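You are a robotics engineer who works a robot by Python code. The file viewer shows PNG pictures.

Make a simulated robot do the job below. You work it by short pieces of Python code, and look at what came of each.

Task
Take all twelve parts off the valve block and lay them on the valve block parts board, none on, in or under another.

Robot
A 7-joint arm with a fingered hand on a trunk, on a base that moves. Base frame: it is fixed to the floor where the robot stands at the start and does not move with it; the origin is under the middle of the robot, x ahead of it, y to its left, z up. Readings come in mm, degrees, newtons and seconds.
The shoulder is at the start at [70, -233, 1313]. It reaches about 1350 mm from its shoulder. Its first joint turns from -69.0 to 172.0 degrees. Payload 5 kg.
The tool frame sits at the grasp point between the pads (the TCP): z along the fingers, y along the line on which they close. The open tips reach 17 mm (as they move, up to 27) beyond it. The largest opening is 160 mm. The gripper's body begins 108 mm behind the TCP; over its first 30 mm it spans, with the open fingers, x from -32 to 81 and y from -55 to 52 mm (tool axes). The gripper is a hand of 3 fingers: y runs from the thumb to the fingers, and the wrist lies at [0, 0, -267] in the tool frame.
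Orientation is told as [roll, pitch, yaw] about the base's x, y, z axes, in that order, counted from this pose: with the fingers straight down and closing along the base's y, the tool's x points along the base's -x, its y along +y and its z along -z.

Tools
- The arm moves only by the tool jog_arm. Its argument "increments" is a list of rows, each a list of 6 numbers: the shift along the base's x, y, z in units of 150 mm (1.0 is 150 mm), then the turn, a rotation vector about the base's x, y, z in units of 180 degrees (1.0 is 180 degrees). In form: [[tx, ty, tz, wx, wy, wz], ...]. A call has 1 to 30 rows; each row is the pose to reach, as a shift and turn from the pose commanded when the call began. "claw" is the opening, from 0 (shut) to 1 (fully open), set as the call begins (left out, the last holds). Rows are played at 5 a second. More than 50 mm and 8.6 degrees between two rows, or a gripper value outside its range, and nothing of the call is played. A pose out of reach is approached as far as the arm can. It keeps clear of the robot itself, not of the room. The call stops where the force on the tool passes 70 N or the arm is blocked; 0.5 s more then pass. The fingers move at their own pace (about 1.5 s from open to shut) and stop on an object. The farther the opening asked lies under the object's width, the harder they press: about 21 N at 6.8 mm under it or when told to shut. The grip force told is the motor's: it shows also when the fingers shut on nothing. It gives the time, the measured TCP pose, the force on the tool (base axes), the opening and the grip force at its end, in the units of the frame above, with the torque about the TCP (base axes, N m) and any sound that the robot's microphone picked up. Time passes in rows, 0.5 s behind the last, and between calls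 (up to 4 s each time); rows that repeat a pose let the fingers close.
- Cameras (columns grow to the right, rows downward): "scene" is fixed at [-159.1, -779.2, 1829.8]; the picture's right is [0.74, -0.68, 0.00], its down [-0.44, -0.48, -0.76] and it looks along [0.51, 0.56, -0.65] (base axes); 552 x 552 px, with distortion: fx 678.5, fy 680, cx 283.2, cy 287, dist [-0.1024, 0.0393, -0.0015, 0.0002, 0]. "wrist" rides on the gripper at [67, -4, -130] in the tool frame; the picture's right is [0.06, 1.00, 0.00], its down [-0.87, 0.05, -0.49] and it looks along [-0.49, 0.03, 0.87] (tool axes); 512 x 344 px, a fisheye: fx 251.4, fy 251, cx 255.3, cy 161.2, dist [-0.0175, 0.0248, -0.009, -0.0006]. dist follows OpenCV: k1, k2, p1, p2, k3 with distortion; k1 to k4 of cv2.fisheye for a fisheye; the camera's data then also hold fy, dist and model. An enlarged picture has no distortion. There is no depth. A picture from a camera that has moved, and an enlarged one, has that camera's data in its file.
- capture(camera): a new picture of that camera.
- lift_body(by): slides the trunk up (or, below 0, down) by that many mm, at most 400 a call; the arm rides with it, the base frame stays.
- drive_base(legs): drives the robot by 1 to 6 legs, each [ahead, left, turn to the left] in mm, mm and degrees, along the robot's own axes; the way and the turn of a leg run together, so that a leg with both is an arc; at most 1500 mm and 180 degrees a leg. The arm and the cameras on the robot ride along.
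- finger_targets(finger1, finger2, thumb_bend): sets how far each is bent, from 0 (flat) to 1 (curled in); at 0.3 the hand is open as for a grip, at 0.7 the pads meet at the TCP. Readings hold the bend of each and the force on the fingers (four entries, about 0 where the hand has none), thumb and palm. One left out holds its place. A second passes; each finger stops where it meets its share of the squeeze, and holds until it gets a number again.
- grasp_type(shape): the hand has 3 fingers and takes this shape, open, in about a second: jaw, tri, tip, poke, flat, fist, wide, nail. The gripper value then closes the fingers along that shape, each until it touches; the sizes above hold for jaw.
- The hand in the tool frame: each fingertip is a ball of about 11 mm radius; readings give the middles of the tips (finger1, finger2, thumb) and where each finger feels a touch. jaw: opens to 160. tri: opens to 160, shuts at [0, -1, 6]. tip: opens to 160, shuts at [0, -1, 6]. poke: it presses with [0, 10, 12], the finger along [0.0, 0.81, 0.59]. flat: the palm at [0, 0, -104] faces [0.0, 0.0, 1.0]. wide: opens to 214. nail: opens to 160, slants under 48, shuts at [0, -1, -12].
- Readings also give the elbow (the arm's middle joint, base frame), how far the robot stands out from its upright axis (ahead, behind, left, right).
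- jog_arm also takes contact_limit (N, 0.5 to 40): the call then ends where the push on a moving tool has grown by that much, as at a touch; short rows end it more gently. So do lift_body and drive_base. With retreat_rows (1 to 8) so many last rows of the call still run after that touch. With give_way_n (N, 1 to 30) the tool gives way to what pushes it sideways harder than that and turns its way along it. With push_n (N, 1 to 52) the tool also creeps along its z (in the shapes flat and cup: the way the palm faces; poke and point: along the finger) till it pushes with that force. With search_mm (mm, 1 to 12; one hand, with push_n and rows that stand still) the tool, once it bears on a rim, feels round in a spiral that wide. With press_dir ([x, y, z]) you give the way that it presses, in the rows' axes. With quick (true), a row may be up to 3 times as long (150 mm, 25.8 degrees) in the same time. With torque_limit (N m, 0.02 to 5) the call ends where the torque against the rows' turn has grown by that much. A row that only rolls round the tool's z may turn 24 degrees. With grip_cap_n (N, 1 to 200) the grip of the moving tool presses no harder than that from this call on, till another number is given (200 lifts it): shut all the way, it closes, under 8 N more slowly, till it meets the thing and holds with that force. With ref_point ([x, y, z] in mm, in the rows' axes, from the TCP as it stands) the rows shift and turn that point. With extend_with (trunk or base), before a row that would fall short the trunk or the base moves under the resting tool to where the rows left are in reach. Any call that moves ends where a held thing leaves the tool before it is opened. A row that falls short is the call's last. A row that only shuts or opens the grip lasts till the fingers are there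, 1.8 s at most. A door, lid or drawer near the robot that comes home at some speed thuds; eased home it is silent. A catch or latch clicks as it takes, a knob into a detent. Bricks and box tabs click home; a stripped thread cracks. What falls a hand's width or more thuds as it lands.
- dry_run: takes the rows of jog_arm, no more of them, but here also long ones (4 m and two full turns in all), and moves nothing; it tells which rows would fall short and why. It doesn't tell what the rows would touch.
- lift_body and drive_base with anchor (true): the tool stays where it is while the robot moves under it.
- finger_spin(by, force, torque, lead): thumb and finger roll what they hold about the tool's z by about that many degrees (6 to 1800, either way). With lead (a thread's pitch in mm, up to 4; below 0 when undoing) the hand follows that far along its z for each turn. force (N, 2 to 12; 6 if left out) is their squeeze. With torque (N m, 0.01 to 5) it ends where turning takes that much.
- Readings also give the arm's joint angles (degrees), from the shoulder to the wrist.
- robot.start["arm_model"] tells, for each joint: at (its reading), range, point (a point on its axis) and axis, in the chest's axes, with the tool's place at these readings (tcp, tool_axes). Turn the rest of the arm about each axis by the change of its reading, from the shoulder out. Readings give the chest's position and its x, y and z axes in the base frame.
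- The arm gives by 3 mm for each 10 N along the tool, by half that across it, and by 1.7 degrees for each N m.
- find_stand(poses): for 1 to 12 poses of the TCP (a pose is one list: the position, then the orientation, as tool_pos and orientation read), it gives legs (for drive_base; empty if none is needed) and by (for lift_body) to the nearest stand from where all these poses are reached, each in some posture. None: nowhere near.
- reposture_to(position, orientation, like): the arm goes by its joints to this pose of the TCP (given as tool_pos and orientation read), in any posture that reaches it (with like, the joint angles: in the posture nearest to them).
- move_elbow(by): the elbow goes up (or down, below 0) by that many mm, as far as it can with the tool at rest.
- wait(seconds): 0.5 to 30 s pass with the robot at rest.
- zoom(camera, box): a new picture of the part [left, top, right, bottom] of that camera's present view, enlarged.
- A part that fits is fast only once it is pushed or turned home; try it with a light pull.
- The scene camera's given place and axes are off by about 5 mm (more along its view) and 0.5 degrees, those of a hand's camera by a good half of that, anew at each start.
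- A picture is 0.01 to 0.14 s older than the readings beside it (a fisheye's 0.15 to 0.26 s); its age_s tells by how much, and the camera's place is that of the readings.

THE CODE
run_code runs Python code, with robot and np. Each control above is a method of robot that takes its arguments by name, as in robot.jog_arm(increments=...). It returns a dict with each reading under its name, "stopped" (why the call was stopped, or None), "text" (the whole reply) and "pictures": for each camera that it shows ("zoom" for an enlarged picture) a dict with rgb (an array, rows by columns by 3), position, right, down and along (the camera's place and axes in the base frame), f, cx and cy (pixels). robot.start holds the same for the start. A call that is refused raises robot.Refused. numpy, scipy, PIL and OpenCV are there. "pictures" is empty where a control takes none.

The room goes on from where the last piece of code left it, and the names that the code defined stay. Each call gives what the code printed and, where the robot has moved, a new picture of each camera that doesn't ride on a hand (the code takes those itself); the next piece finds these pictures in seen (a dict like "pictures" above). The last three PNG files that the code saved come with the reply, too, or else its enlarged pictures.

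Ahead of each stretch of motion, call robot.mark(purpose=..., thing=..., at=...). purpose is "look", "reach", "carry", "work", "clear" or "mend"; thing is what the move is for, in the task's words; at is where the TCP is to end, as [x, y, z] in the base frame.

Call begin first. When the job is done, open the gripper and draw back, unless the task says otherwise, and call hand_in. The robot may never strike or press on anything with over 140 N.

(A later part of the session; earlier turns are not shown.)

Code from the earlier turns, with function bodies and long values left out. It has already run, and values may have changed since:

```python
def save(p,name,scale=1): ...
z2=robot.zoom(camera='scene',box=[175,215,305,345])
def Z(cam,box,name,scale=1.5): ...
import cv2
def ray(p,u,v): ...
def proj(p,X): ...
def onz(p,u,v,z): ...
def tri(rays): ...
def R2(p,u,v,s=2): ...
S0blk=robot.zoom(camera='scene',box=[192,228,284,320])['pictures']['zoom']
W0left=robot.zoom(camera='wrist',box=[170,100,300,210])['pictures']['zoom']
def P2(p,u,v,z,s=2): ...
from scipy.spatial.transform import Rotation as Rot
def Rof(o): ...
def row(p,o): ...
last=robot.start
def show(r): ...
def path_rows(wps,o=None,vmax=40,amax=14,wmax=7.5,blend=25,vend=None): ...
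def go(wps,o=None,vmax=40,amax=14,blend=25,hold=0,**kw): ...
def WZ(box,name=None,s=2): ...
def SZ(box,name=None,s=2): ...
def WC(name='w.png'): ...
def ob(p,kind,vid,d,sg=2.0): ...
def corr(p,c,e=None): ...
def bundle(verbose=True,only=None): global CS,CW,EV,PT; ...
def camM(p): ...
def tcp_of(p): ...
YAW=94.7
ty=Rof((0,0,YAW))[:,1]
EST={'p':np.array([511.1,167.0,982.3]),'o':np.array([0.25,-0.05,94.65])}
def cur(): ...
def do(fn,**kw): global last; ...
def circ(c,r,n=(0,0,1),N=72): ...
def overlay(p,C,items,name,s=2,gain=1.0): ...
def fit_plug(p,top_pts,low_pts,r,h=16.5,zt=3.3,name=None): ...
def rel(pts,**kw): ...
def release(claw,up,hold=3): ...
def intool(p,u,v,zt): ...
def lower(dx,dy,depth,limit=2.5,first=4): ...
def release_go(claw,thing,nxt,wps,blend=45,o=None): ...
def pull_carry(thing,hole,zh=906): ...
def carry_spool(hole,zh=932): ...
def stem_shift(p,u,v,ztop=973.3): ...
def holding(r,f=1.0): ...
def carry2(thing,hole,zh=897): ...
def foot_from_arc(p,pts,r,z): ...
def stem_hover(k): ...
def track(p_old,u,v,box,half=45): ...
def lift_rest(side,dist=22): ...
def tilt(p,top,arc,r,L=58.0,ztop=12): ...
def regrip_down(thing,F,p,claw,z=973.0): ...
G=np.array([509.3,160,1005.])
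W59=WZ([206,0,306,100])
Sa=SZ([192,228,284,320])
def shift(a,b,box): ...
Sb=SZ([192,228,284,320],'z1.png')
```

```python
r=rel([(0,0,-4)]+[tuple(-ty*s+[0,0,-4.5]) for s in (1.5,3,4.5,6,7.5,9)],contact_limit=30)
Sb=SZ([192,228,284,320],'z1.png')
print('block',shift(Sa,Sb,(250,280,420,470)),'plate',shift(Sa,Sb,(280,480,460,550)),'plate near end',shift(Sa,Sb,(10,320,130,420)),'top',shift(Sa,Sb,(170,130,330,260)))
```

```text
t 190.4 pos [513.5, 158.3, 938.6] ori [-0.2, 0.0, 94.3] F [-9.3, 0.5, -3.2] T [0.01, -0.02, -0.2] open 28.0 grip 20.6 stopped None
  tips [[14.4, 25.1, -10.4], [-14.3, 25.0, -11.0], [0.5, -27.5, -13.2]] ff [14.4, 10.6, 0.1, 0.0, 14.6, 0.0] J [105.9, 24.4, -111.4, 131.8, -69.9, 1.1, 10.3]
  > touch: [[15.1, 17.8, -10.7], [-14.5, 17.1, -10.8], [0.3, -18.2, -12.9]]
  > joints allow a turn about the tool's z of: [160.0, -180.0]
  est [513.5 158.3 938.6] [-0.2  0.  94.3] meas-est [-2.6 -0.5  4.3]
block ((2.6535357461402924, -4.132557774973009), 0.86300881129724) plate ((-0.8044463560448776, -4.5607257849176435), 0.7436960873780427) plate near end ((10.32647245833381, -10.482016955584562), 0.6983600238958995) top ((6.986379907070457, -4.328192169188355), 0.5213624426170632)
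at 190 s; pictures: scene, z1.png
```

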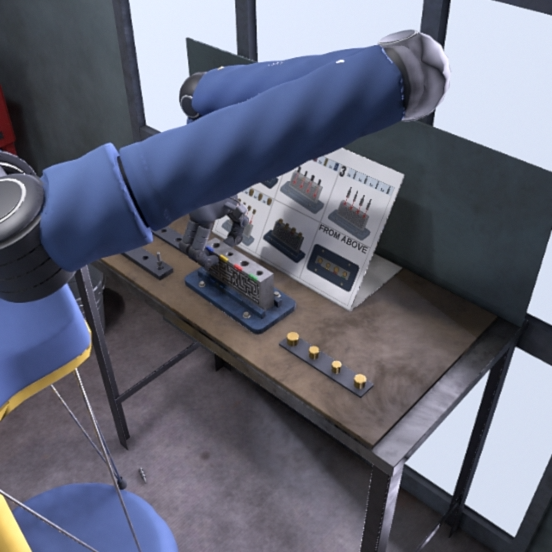

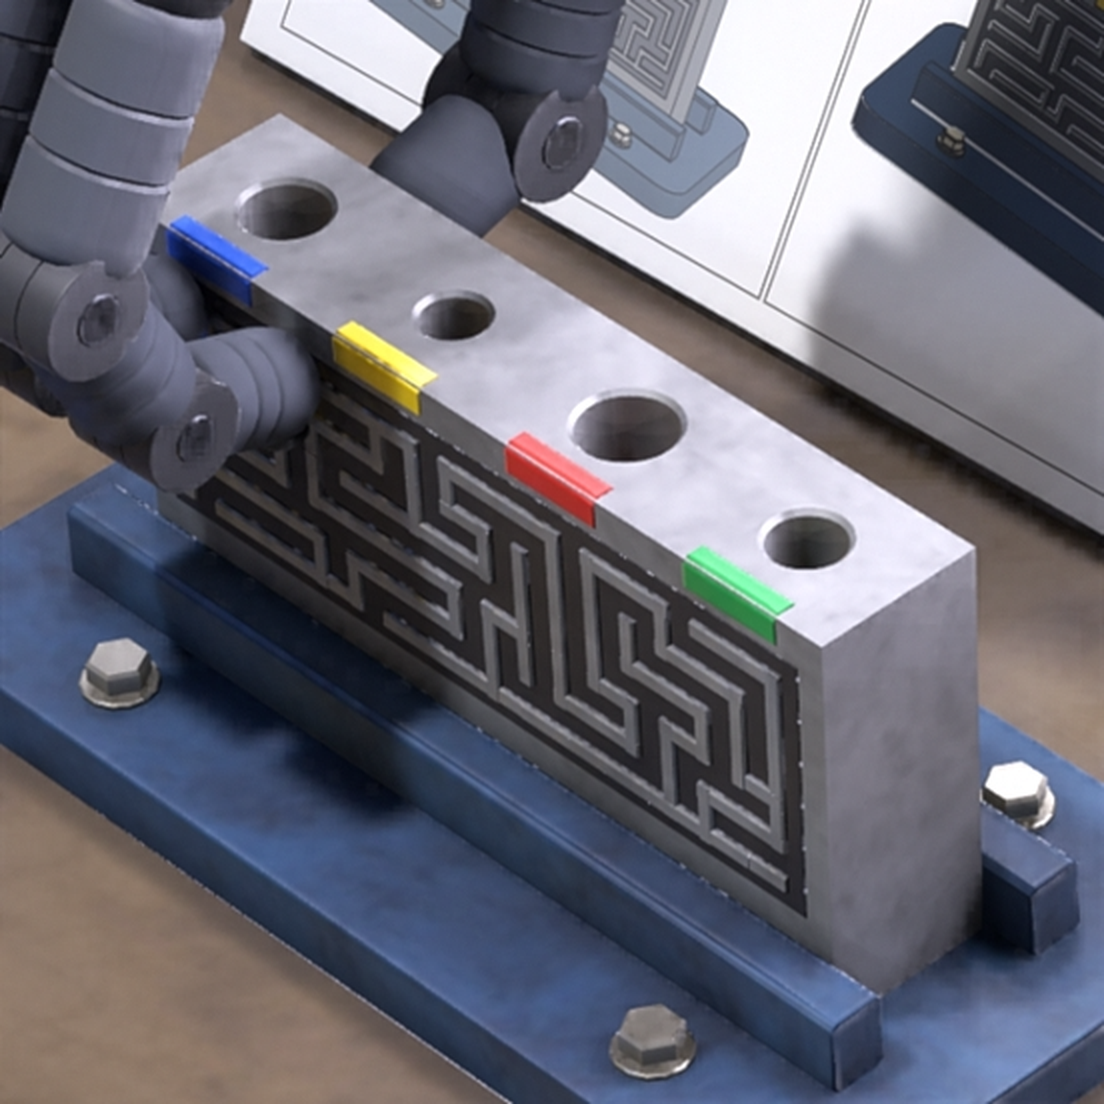

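```python
Sz=z2['pictures']['zoom']
def blockpts(c,yaw,P):
    R=Rot.from_euler('z',yaw,degrees=True).as_matrix(); return np.array(c)+np.array(P)@R.T
def boxedges(x0,x1,y0,y1,z0,z1,step=3):
    out=[]
    for z in (z0,z1):
        for x in (x0,x1): out+=[(x,y,z) for y in np.arange(y0,y1,step)]
        for y in (y0,y1): out+=[(x,y,z) for x in np.arange(x0,x1,step)]
    for x in (x0,x1):
        for y in (y0,y1): out+=[(x,y,z) for z in np.arange(z0,z1,step)]
    return out
C0=np.r_[(PT['Pb'][:2]+PT['Pg'][:2])/2,862.5]; print(C0)
overlay(Sz,CS,[(blockpts(C0,4.6,boxedges(-60,60,-120,120,0,14)),'red'),(blockpts(C0,4.6,boxedges(-30,-18,-100,100,14,28)),'yellow'),(blockpts(C0,4.6,boxedges(-18,18,-88,88,14,100)),'lime')],'z1.png')
q=corr(W0left,CW)
for u,v,z in [(0,192,862),(1020,166,862),(0,176,852),(1020,152,852),(0,166,852),(1020,142,852)]: print(P2(q,u,v,z))
Se=SZ([130,265,250,385],'z2.png')
```

```text
[513.6  97.8 862.5]
[384.7 220.2 862. ]
[360.9 488.1 862. ]
[383.8 217.2 852. ]
[360.1 489.5 852. ]
[381.  217.5 852. ]
[357.4 489.1 852. ]
at 190 s; pictures: z1.png, z2.png
```

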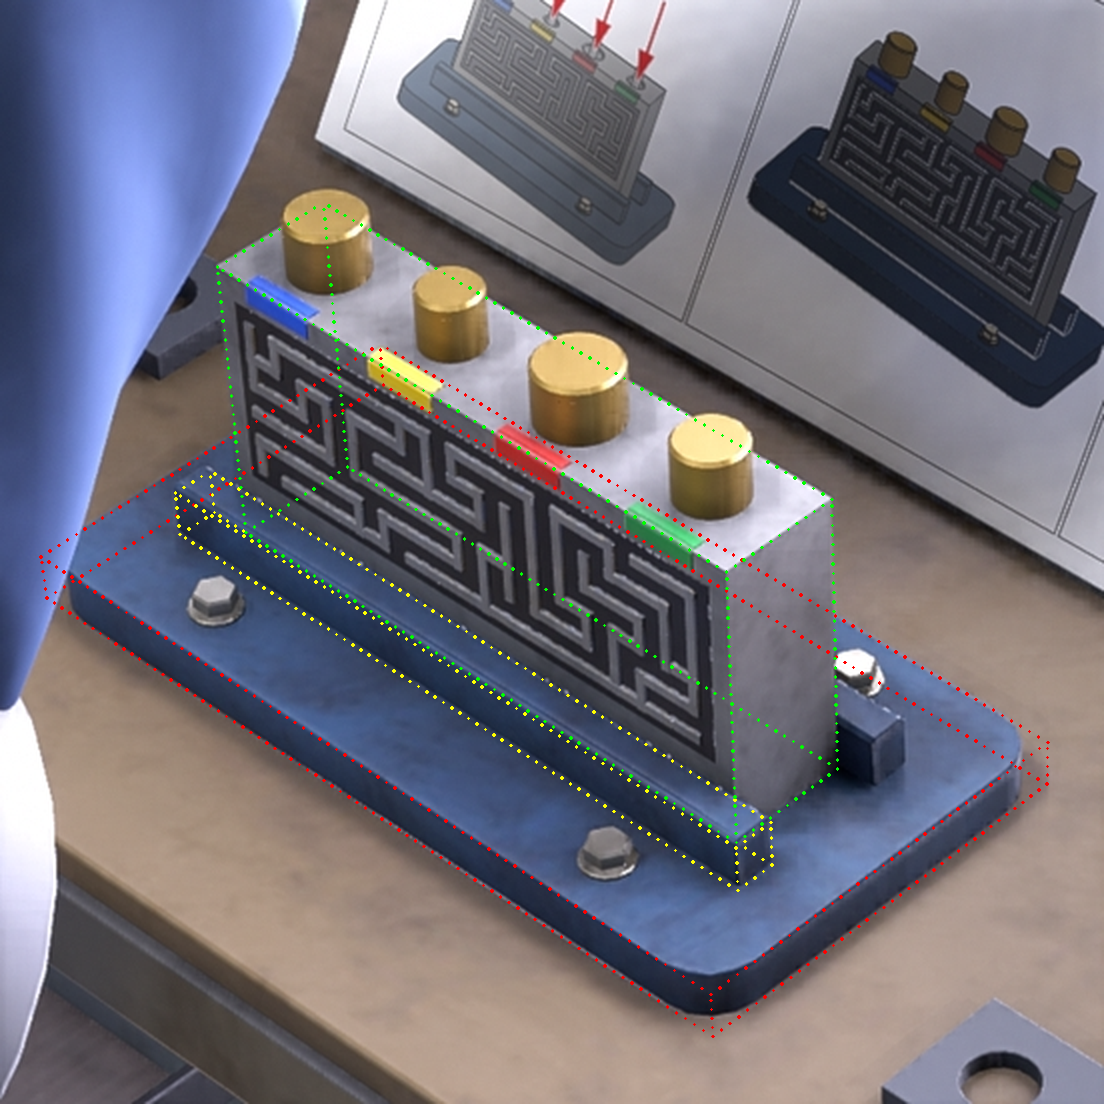

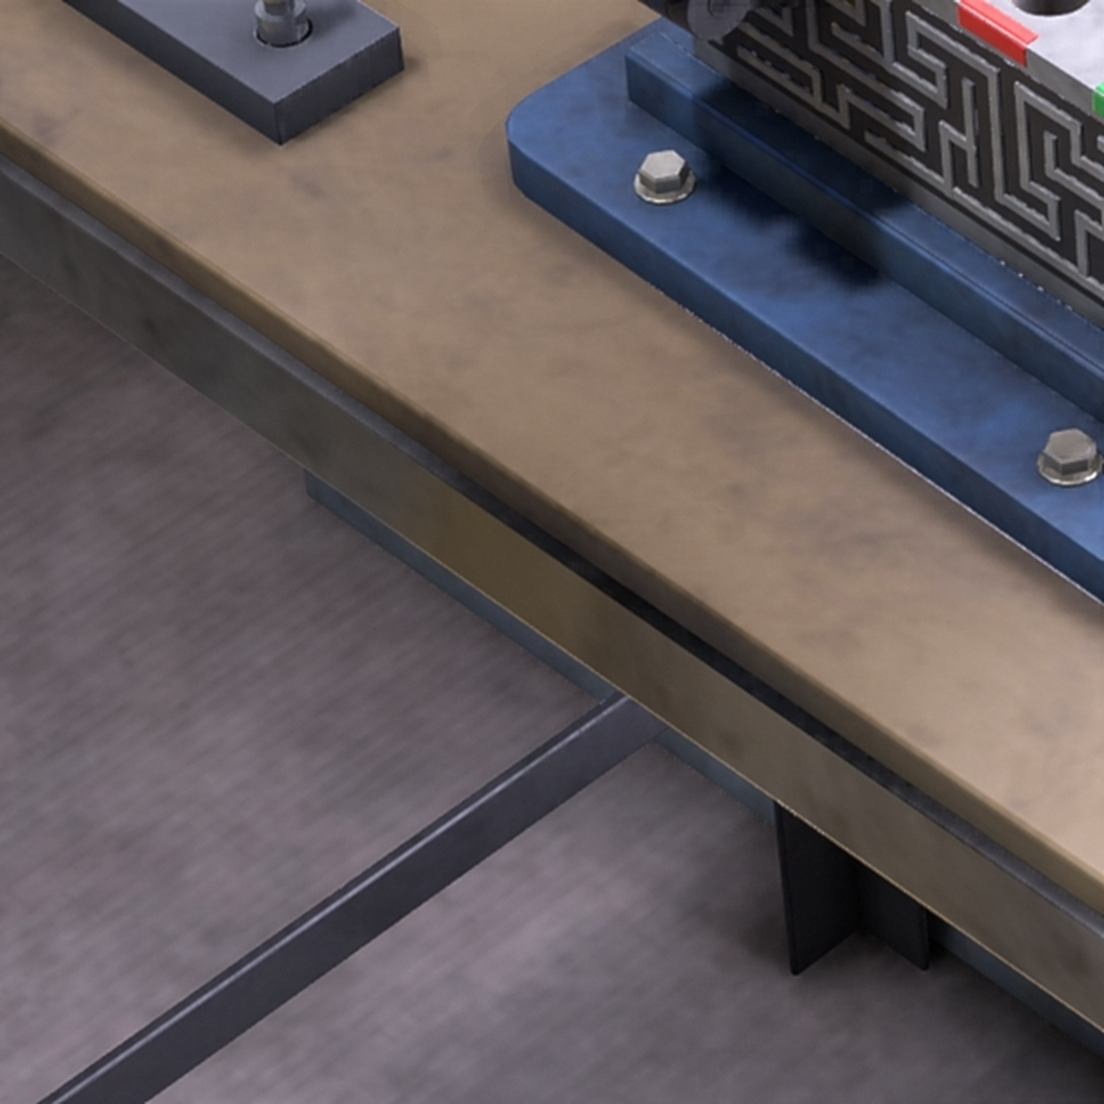

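```python
q=corr(Se,CS); print([P2(q,u,v,862.5) for u,v in ((0,122),(1104,877))],[P2(q,u,v,852) for u,v in ((0,168),(1104,935))])
EST['p']=np.array([513.3,158.3,938.0]); EST['o']=np.array([0,0,94.5])
Gm=np.array([516.5,97.5,899.])
print(robot.dry_run(increments=[list((Gm-cur()[0])/150)+[0,0,0],list((Gm+[-95,-8,0]-cur()[0])/150)+[0,0,0]])['text'])
robot.mark(purpose='reach',thing='valve block',at=list(map(float,Gm)))
rows=[[-0.01,0,0,0,0,0]]+path_rows([(514.5,140,930),Gm],o=(0,0,93.5),vmax=16,amax=6)
do(robot.jog_arm,increments=rows,claw=0.42)
W62=WC(); S62=SZ([180,215,310,345],'z1.png')
```

```text
[array([376.2, 311.6, 862.5]), array([407.9, -63.9, 862.5])] [array([372.2, 308.5, 852. ]), array([403.1, -68.9, 852. ])]
every row is in reach
fingertips at the last pose, as now bent (base frame): [[399.0, 73.0, 910.0], [398.0, 103.0, 910.0], [451.0, 92.0, 913.0]]
t 192.4 pos [519.5, 97.2, 899.1] ori [-0.4, 0.3, 93.6] F [-0.8, -0.5, -0.5] T [0.01, -0.01, -0.01] open 66.9 grip 0.1 stopped None
  tips [[15.7, 44.0, 2.6], [-14.6, 44.4, 3.5], [0.3, -46.1, 0.9]] ff [0.0, 0.0, 0.1, 0.1, 0.0, 0.1] J [103.7, 31.0, -115.4, 132.8, -69.1, -3.9, 4.6]
  > joints allow a turn about the tool's z of: [170.0, -170.0]
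  est [517.4  97.4 899. ] [-0.1  0.1 93.5] meas-est [ 3.  -0.3  0.1]
at 192 s; pictures: scene, w.png, z1.png
```

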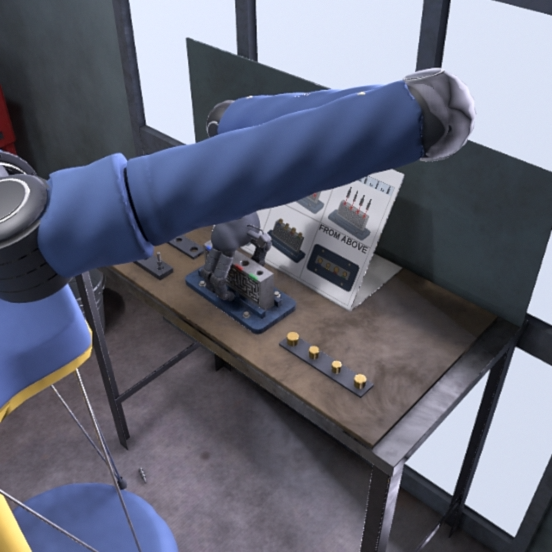

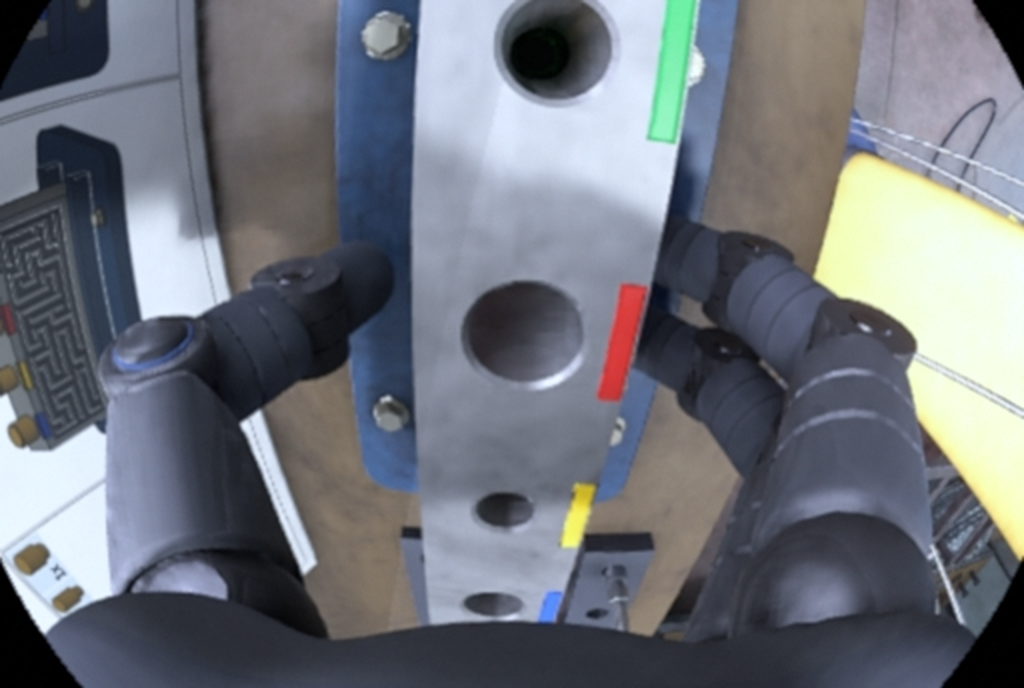

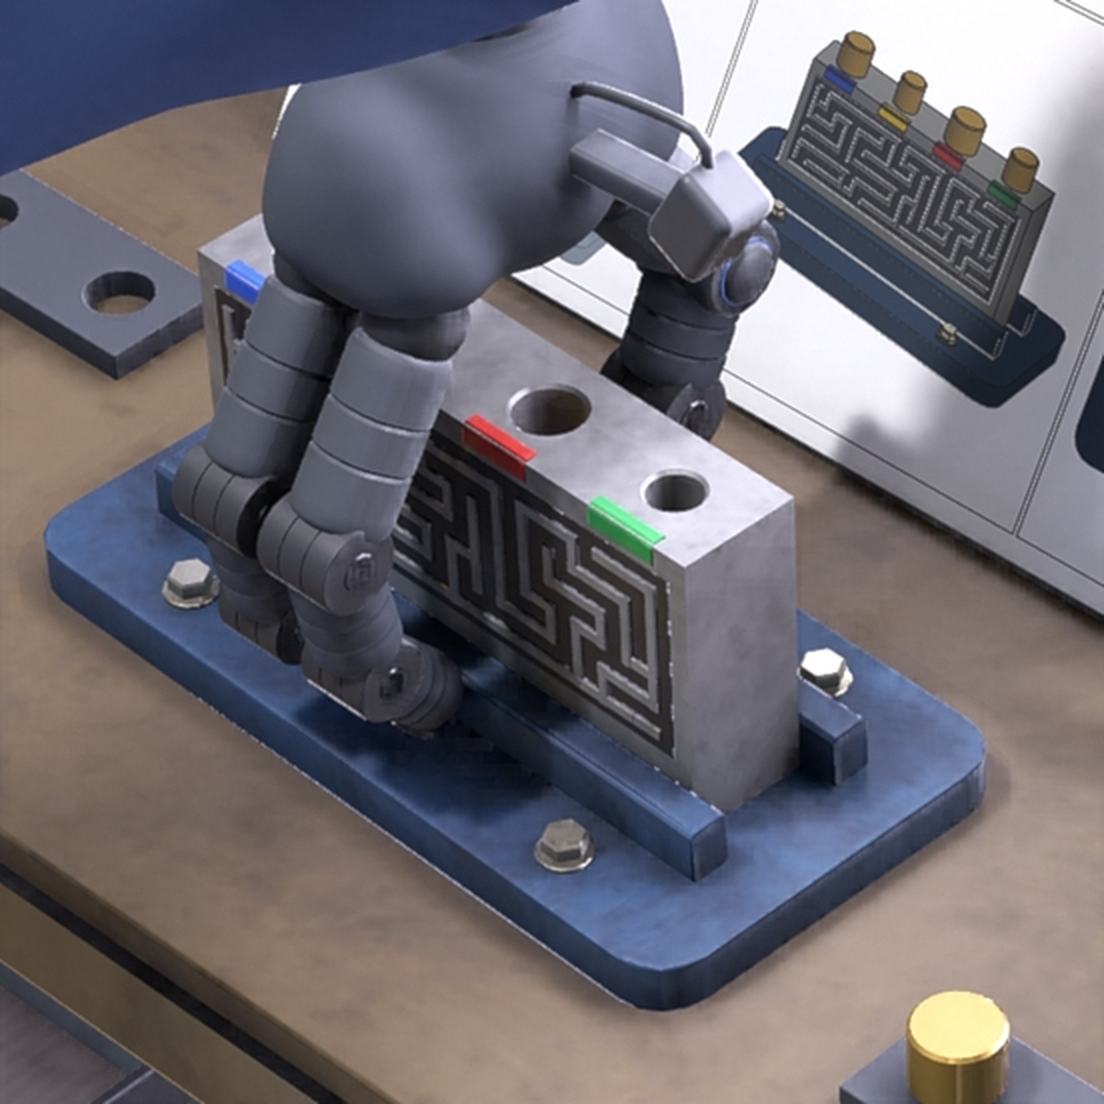

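```python
def block_pose(p,cl,cr,fr,z=963.0):
    q=corr(p,CS); a,b,c=[P2(q,*x,z) for x in (cl,cr,fr)]
    yaw=np.degrees(np.arctan2(b[0]-a[0],a[1]-b[1])); cen=(a+c)/2; print('centre',cen,'yaw',round(yaw,2),'len',np.linalg.norm(a-b).round(1),np.linalg.norm(b-c).round(1)); return cen,yaw
block_pose(S0blk,(102,218),(821,651),(970,549))
Cb,Yb=block_pose(S62,(197,250),(687,568),(794,495))
TY=4.85; ex=np.array([np.cos(np.radians(TY)),np.sin(np.radians(TY)),0]); ey=np.array([-ex[1],ex[0],0]); ez=np.array([0,0,1.])
EDGE=np.array([394.5,98,862])
print('centre behind edge',(Cb-EDGE)@ex)
rel([(-1,0,2.5)]*2+[(-1.5,0,2.5)]*1)
r=do(robot.jog_arm,increments=[[0]*6]*3,claw=0.0)
```

```text
centre [513.5  97.7 963. ] yaw 4.46 len 176.1 35.8
centre [518.2  98.4 963. ] yaw 2.36 len 176.6 36.3
centre behind edge 123.31414430160842
t 193.3 pos [519.1, 97.0, 901.6] ori [-0.4, 0.3, 93.6] F [0.5, 0.1, 0.8] T [0.0, 0.04, 0.01] open 66.9 grip 0.1 stopped None
  tips [[15.7, 44.0, 2.6], [-14.6, 44.4, 3.5], [0.3, -46.1, 0.9]] ff [0.0, 0.1, 0.0, 0.0, 0.0, 0.0] J [103.8, 31.0, -115.3, 133.0, -69.2, -3.8, 4.9]
  > joints allow a turn about the tool's z of: [170.0, -170.0]
  est [516.9  97.3 901.6] [-0.2  0.2 93.6] meas-est [ 3.2 -0.4  0.1]
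t 195.7 pos [518.4, 97.3, 900.1] ori [-0.4, 0.3, 93.6] F [-2.9, 0.5, 0.4] T [0.03, -0.03, -0.01] open 30.9 grip 21.1 stopped None
  tips [[15.2, 25.4, -11.4], [-15.9, 24.5, -11.9], [-0.1, -27.3, -13.8]] ff [9.1, 9.5, 0.0, 0.0, 16.2, 0.1] J [103.8, 31.0, -115.3, 133.0, -69.2, -3.9, 4.9]
  > mean force: [-0.42, -0.05, 0.06]
  > touch: [[15.1, 18.2, -11.8], [-15.3, 17.1, -11.9], [0.0, -18.3, -13.4]]
  > joints allow a turn about the tool's z of: [170.0, -170.0]
  est [517.3  97.3 901.1] [-0.3  0.2 93.6] meas-est [ 1.5  0.  -1.5]
at 196 s; pictures: scene
```

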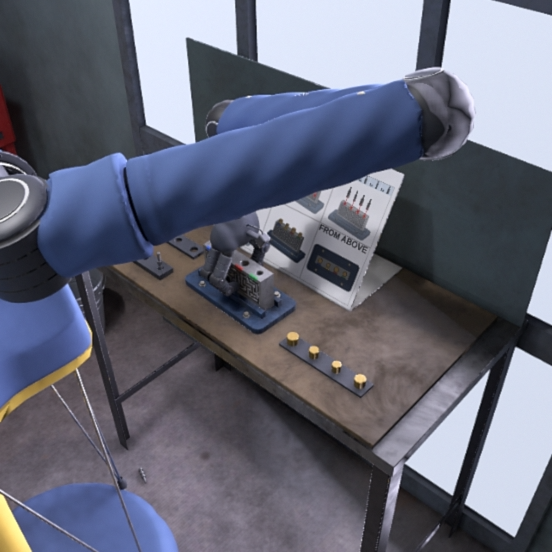

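```python
p0,o0=cur()
robot.mark(purpose='work',thing='valve block',at=list(map(float,p0-97*ex)))
go([p0-85*ex],o=(o0[0],o0[1],o0[2]+2.6),vmax=8,amax=3)
S63=SZ([150,235,280,365],'z1.png')
```

```text
t 198.6 pos [440.1, 89.8, 900.8] ori [-0.1, 0.3, 95.8] F [18.6, -0.6, 2.3] T [0.03, 0.11, -0.04] open 36.8 grip 20.5 stopped None
  tips [[14.7, 20.6, -13.4], [-14.9, 19.6, -13.1], [0.2, -31.9, -12.9]] ff [4.5, 4.5, 0.0, 0.0, 27.8, 0.1] J [103.0, 29.9, -115.1, 142.6, -70.3, -7.8, 12.9]
  > touch: [[15.1, 13.0, -12.2], [-14.7, 11.8, -13.2], [-0.4, -24.3, -13.7]]
  > joints allow a turn about the tool's z of: [160.0, -180.0]
  est [440.1  89.8 900.8] [-0.1  0.3 95.8] meas-est [ 7.5 -0.3 -0.3]
at 199 s; pictures: scene, z1.png
```

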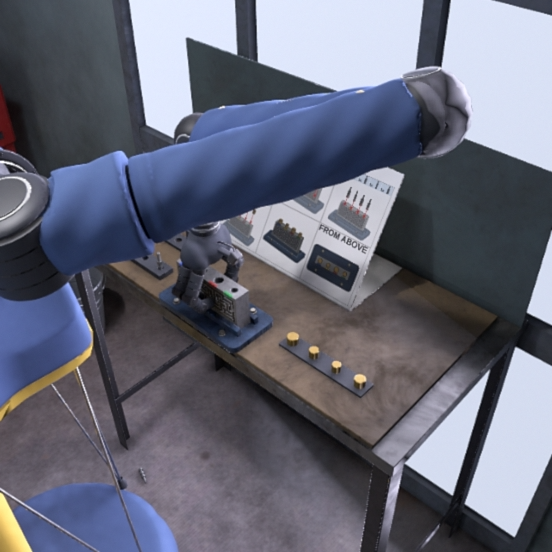

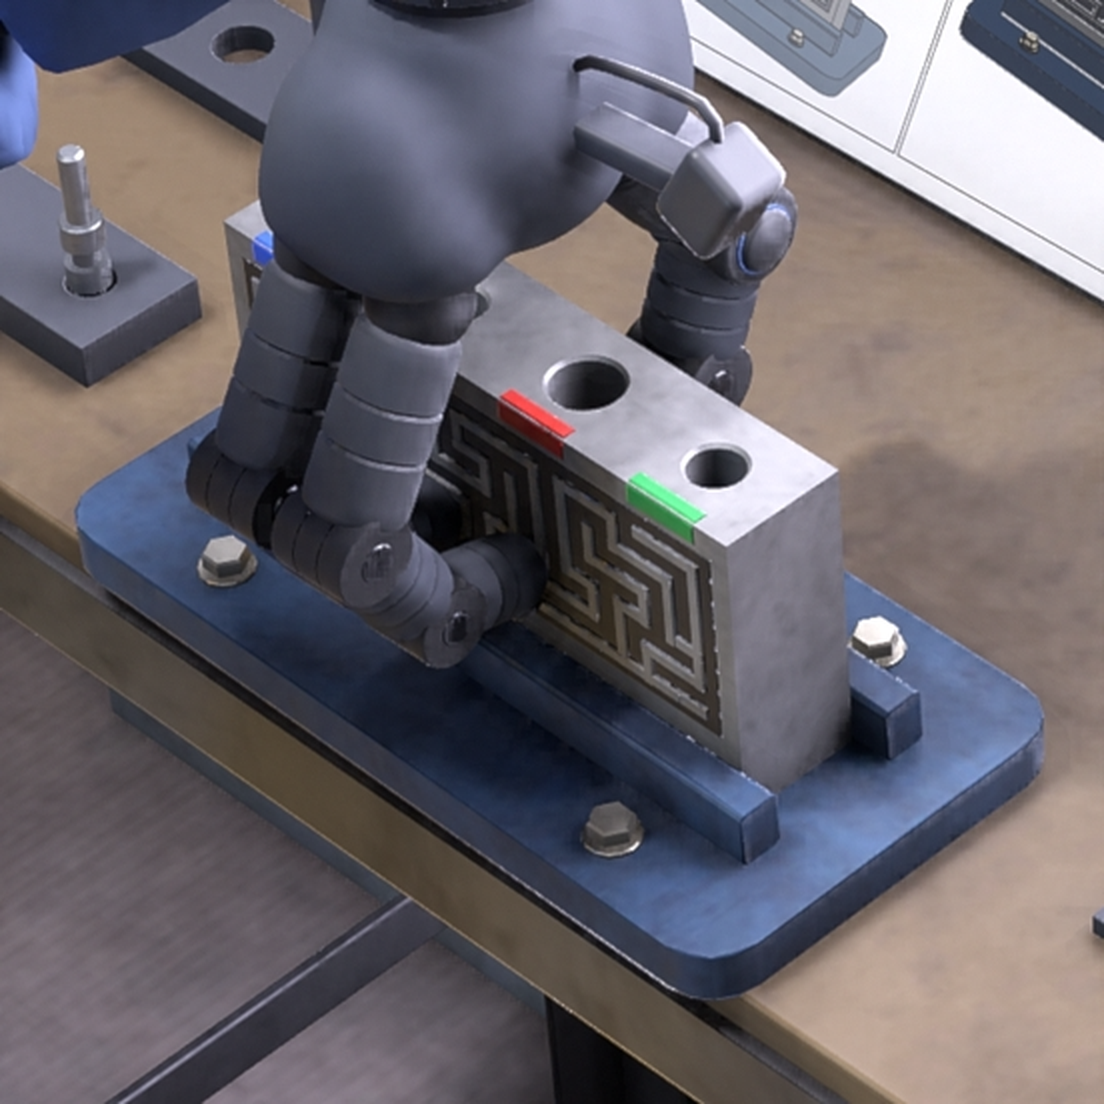

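```python
S63=SZ([150,235,280,365])
Cb,Yb=block_pose(S63,(225,218),(727,544),(837,469))
print('centre behind edge',(Cb-EDGE)@ex)
overlay(S63,CS,[(blockpts(np.r_[Cb[:2],862.8],Yb,boxedges(-59,59,-119,119,0,13)),'red'),([EDGE+[0,0,.5]+ey*s for s in range(-200,200,3)],'lime')],'z1.png')
print(robot.dry_run(increments=[list(-25*ex/150)+[0,0,0]])['text'])
```

```text
centre [445.8  93.  963. ] yaw 3.95 len 176.2 35.3
centre behind edge 50.70330557771065
would fall short: row 1 (row 1: joint 4 at its end (1 is at the shoulder); short by 16.0 mm and 0.0 degrees; the last pose is in reach with the trunk moved by 50.0 mm; with extend_with the robot looks for a place from which the rows are in reach)
fingertips at the last pose, as now bent (base frame): [[389.0, 71.0, 915.0], [386.0, 101.0, 915.0], [440.0, 92.0, 915.0]]
at 199 s; pictures: scene, z1.png
```

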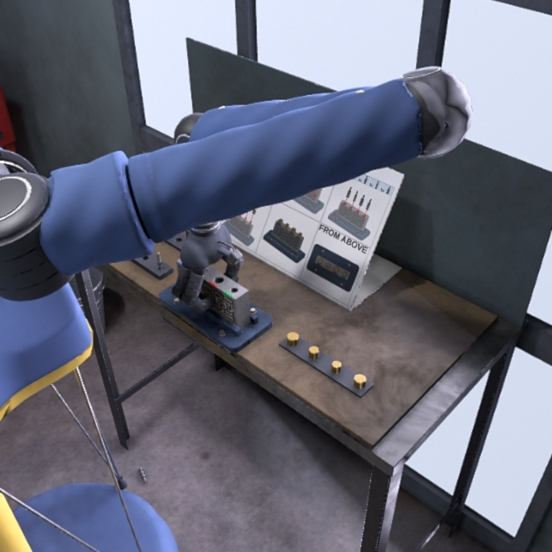

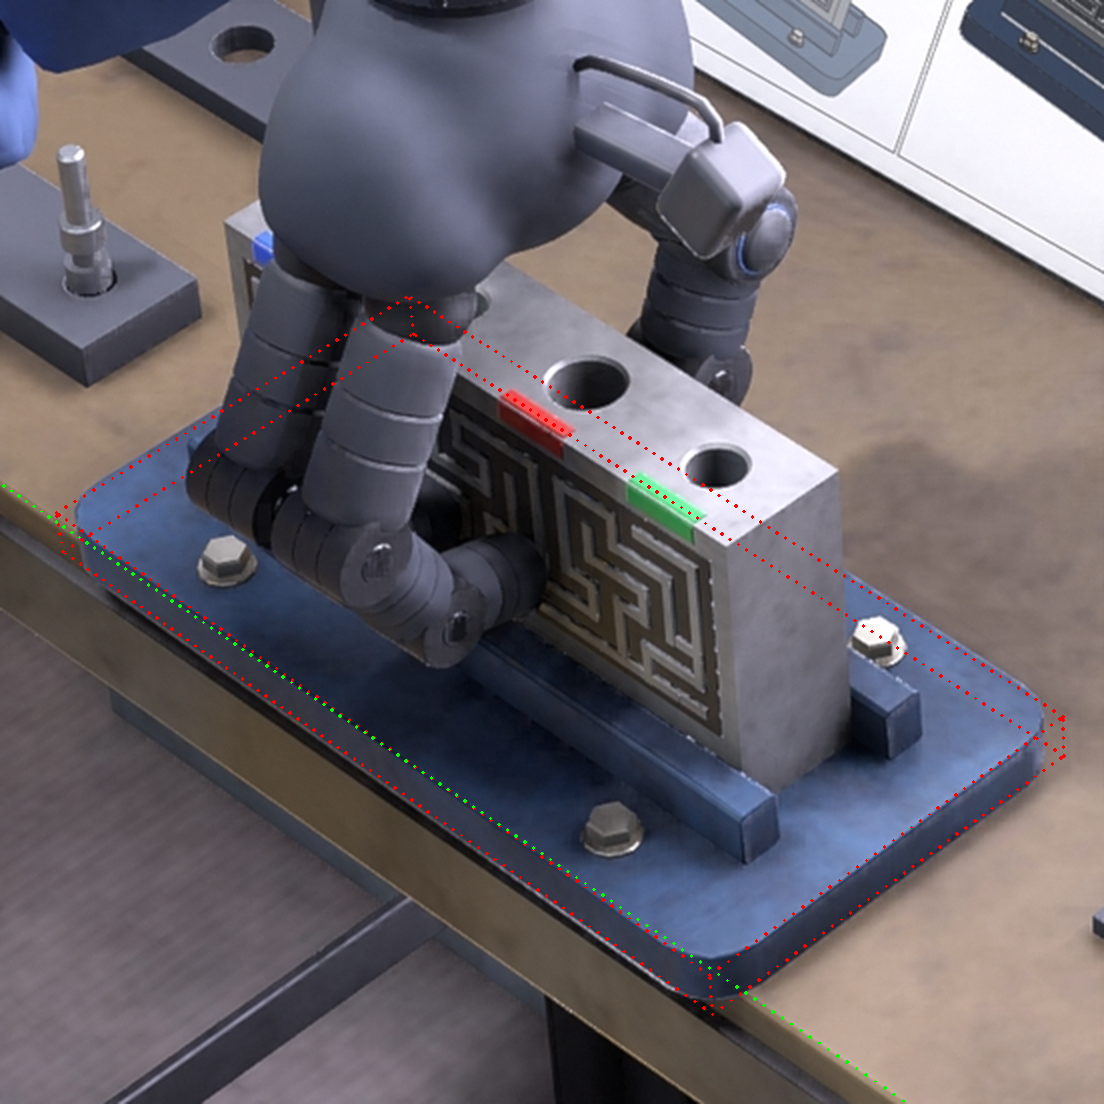

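```python
def relx(pts,rot=(0,0,0),**kw):
    n=len(pts); return do(robot.jog_arm,increments=[[float(p[0])/150,float(p[1])/150,float(p[2])/150]+[float(x*(i+1)/n/180) for x in rot] for i,p in enumerate(pts)],**kw)
relx([-ex*s for s in (2,5,8,11,14,16)],rot=(0,0,0.7),extend_with='trunk')
S64=SZ([150,235,280,365],'z1.png')
```

```text
t 201.4 pos [424.0, 89.9, 901.5] ori [0.3, 0.4, 96.4] F [16.7, 1.3, 5.4] T [0.01, 0.1, -0.16] open 36.8 grip 21.3 stopped None
  tips [[14.2, 20.2, -14.8], [-14.9, 19.6, -13.1], [0.3, -33.5, -13.2]] ff [6.2, 5.0, 0.0, 0.0, 27.7, 0.0] J [126.3, 9.7, -146.5, 143.8, -32.9, -8.7, 13.4]
  > touch: [[16.3, 13.0, -14.4], [-14.5, 11.3, -14.2], [-1.0, -24.2, -12.6]]
  > joints allow a turn about the tool's z of: [0.0, 0.0]
  est [424.2  88.4 900.8] [-0.1  0.3 96.5] meas-est [-0.2  1.5  0.7]
at 201 s; pictures: scene, z1.png
```

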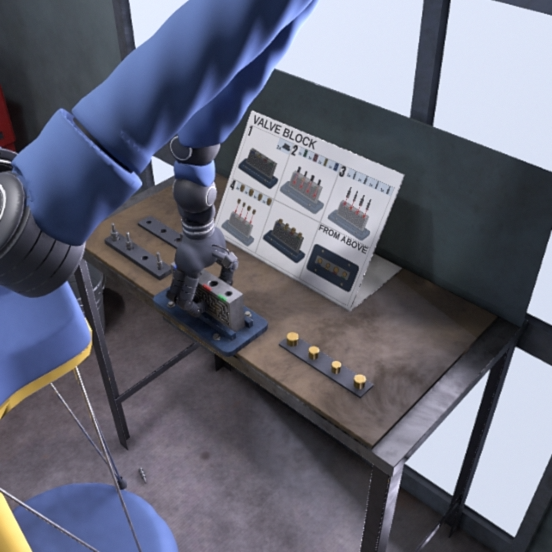

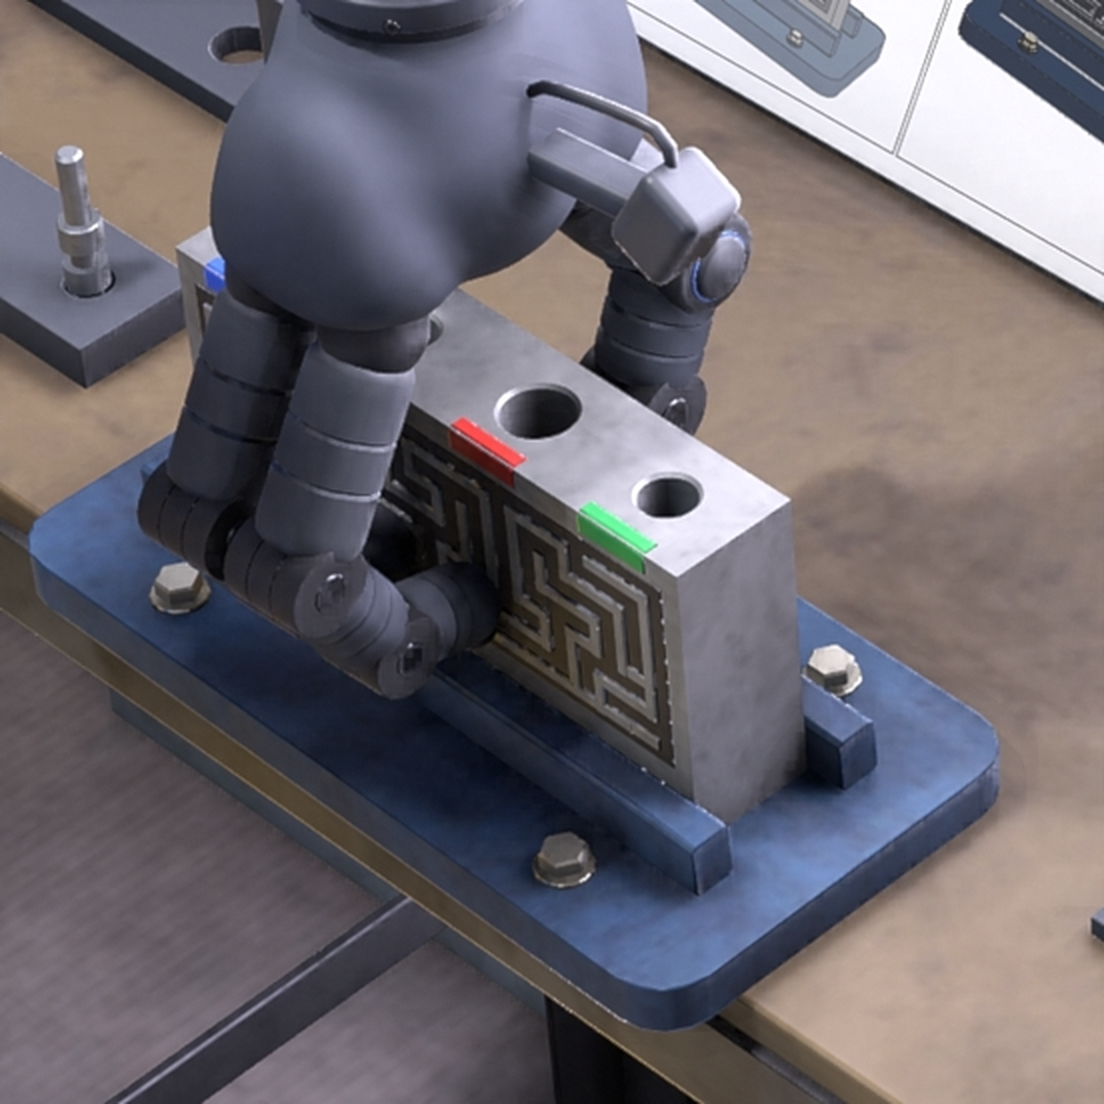

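```python
S64=SZ([150,235,280,365])
print('strip',shift(S63,S64,(0,60,90,200)),'card',shift(S63,S64,(380,0,550,130)),'frame/leg',shift(S63,S64,(240,490,340,552)))
Cb,Yb=block_pose(S64,(177,246),(677,576),(790,499))
print('centre behind edge',(Cb-EDGE)@ex)
overlay(S64,CS,[(blockpts(np.r_[Cb[:2],862.8],Yb,boxedges(-59,59,-119,119,0,13)),'red'),([EDGE+[0,0,.5]+ey*s for s in range(-200,200,3)],'lime')],'z1.png')
print(last['text'])
```

```text
strip ((-0.6312686519549828, 0.286394771261854), 0.8438940148294708) card ((-0.7650432439898225, 0.8581482027937), 0.8999348945774659) frame/leg ((-0.03912683642272441, -0.08460346491230553), 0.8820709951221943)
centre [431.   92.3 963. ] yaw 3.86 len 175.9 35.8
centre behind edge 35.87195476790398
time_s: 201.4
tool_pos: [424.0, 89.9, 901.5]
orientation: [0.3, 0.4, 96.4]
wrist_force: [16.7, 1.3, 5.4]
wrist_torque: [0.01, 0.1, -0.16]
opening: 36.8
grip_force: 21.3
shape: nail
bend: [0.71, 0.71, 0.5]
finger forces: [6.2, 5.0, 0.0, 0.0, 27.7, 0.0]
fingertips: [[14.2, 20.2, -14.8], [-14.9, 19.6, -13.1], [0.3, -33.5, -13.2]]
touch: [[16.3, 13.0, -14.4], [-14.5, 11.3, -14.2], [-1.0, -24.2, -12.6]]
joint angles: [126.3, 9.7, -146.5, 143.8, -32.9, -8.7, 13.4]
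elbow: [524.9, -106.1, 1625.0]
joints allow a turn about the tool's z of: [0.0, 0.0]
trunk travel left (down, up): [-708.0, 232.0]
robot x, y, heading: [-13.6, 201.4, -0.3]
stands out: [634.0, 280.0, 280.0, 405.0]
chest position: [-1.9, 200.8, 1319.3]
chest axes: [[1.0, -0.0051, -0.0053], [0.0051, 1.0, 0.0024], [0.0053, -0.0024, 1.0]]
at 201 s; pictures: z1.png
```

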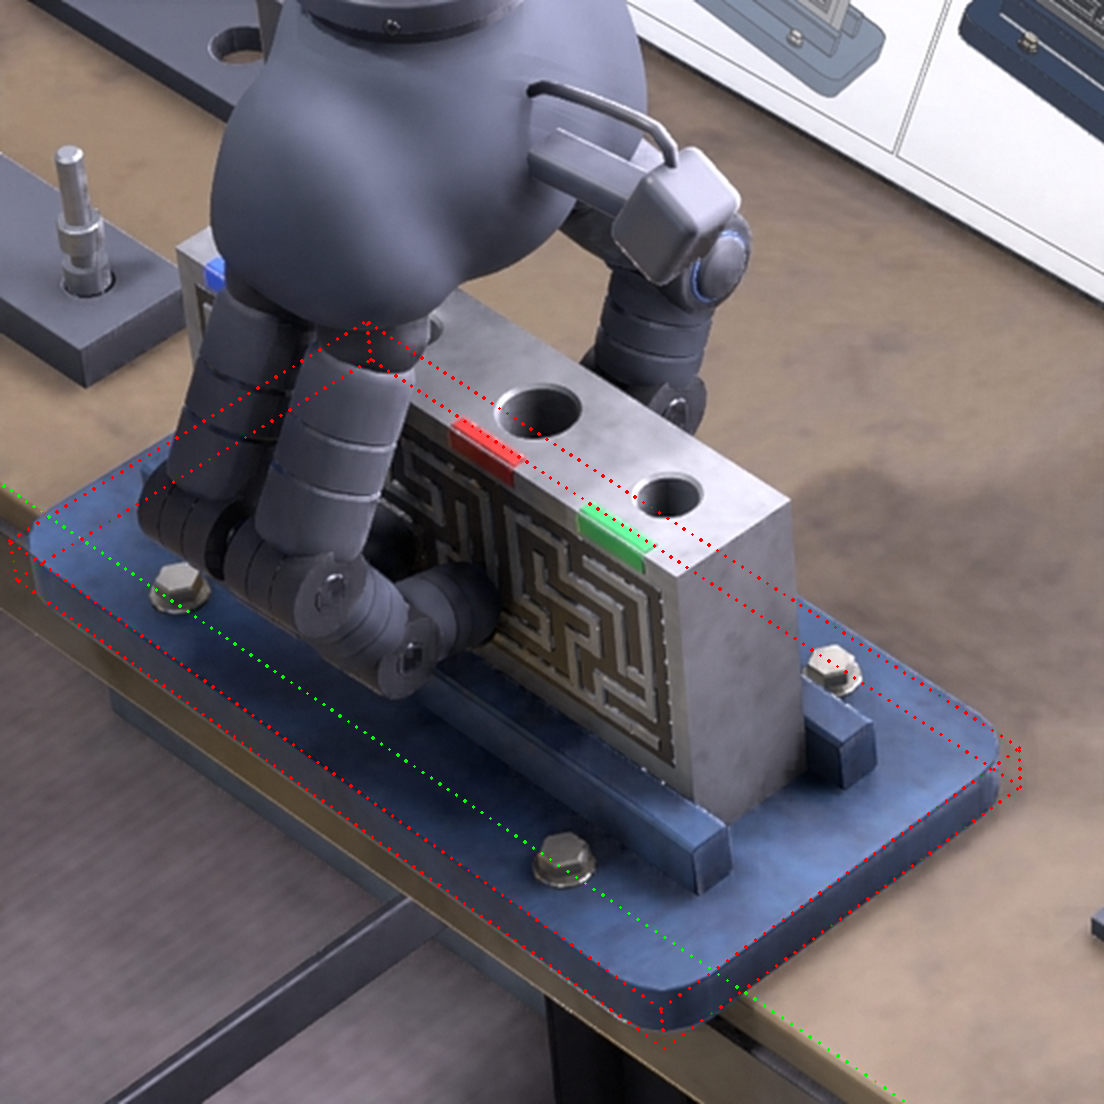

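```python
import inspect
s=robot.capture(camera='scene')['pictures']['scene']; save(s,'s.png',2)
w=WC('w.png')
z=SZ([160,130,380,350],'z.png')
print(robot.start['arm_model'])
print(robot.start['text'])
```

```text
{'at': [121.77, -23.23, -74.38, 105.16, -83.67, 28.29, 134.02], 'range': [[-66.0, 170.0], [-23.0, 147.0], [-147.0, 147.0], [2.0, 144.0], [-84.0, 84.0], [-115.0, 115.0], [-172.0, 172.0]], 'point': [[65.9, -146.0, 0.7], [65.9, -233.9, 0.6], [197.2, -167.5, 82.6], [486.2, 20.8, 274.9], [233.2, 362.5, 250.3], [265.7, 393.5, 167.5], [266.0, 393.5, 112.5]], 'axis': [[0.0, -1.0, -0.0005], [0.5292, 0.0005, -0.8485], [0.7797, 0.3942, 0.4865], [-0.4195, -0.2479, 0.8732], [0.631, 0.6119, 0.4769], [-0.6949, 0.7191, -0.0034], [0.0048, -0.0001, -1.0]], 'slides': [False, False, False, False, False, False, False], 'tcp': [267.0, 393.5, -99.2], 'tool_axes': [[-1.0, 0.0, -0.0048], [0.0, 1.0, -0.0001], [0.0048, -0.0001, -1.0]]}
time_s: 0.0
tool_pos: [274.8, 394.3, 1210.1]
orientation: [0.0, 0.1, 0.0]
wrist_force: [-0.5, 0.1, 0.1]
wrist_torque: [0.0, -0.01, 0.03]
opening: 159.9
grip_force: 0.1
shape: jaw
bend: [0.3, 0.3, 0.3]
finger forces: [0.0, 0.1, 0.1, 0.1, 0.0, 0.0]
fingertips: [[14.9, 89.7, 6.3], [-15.1, 90.0, 7.4], [0.1, -92.5, 4.7]]
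joint angles: [121.8, -23.2, -74.4, 105.2, -83.7, 28.3, 134.0]
elbow: [493.3, 22.7, 1584.8]
trunk travel left (down, up): [-703.0, 237.0]
robot x, y, heading: [-1.5, -0.2, 0.2]
stands out: [597.0, 280.0, 497.0, 323.0]
chest position: [3.2, 0.4, 1312.1]
chest axes: [[1.0, 0.0, -0.0031], [0.0, 1.0, -0.0005], [0.0031, 0.0005, 1.0]]
at 201 s; pictures: s.png, w.png, z.png
```

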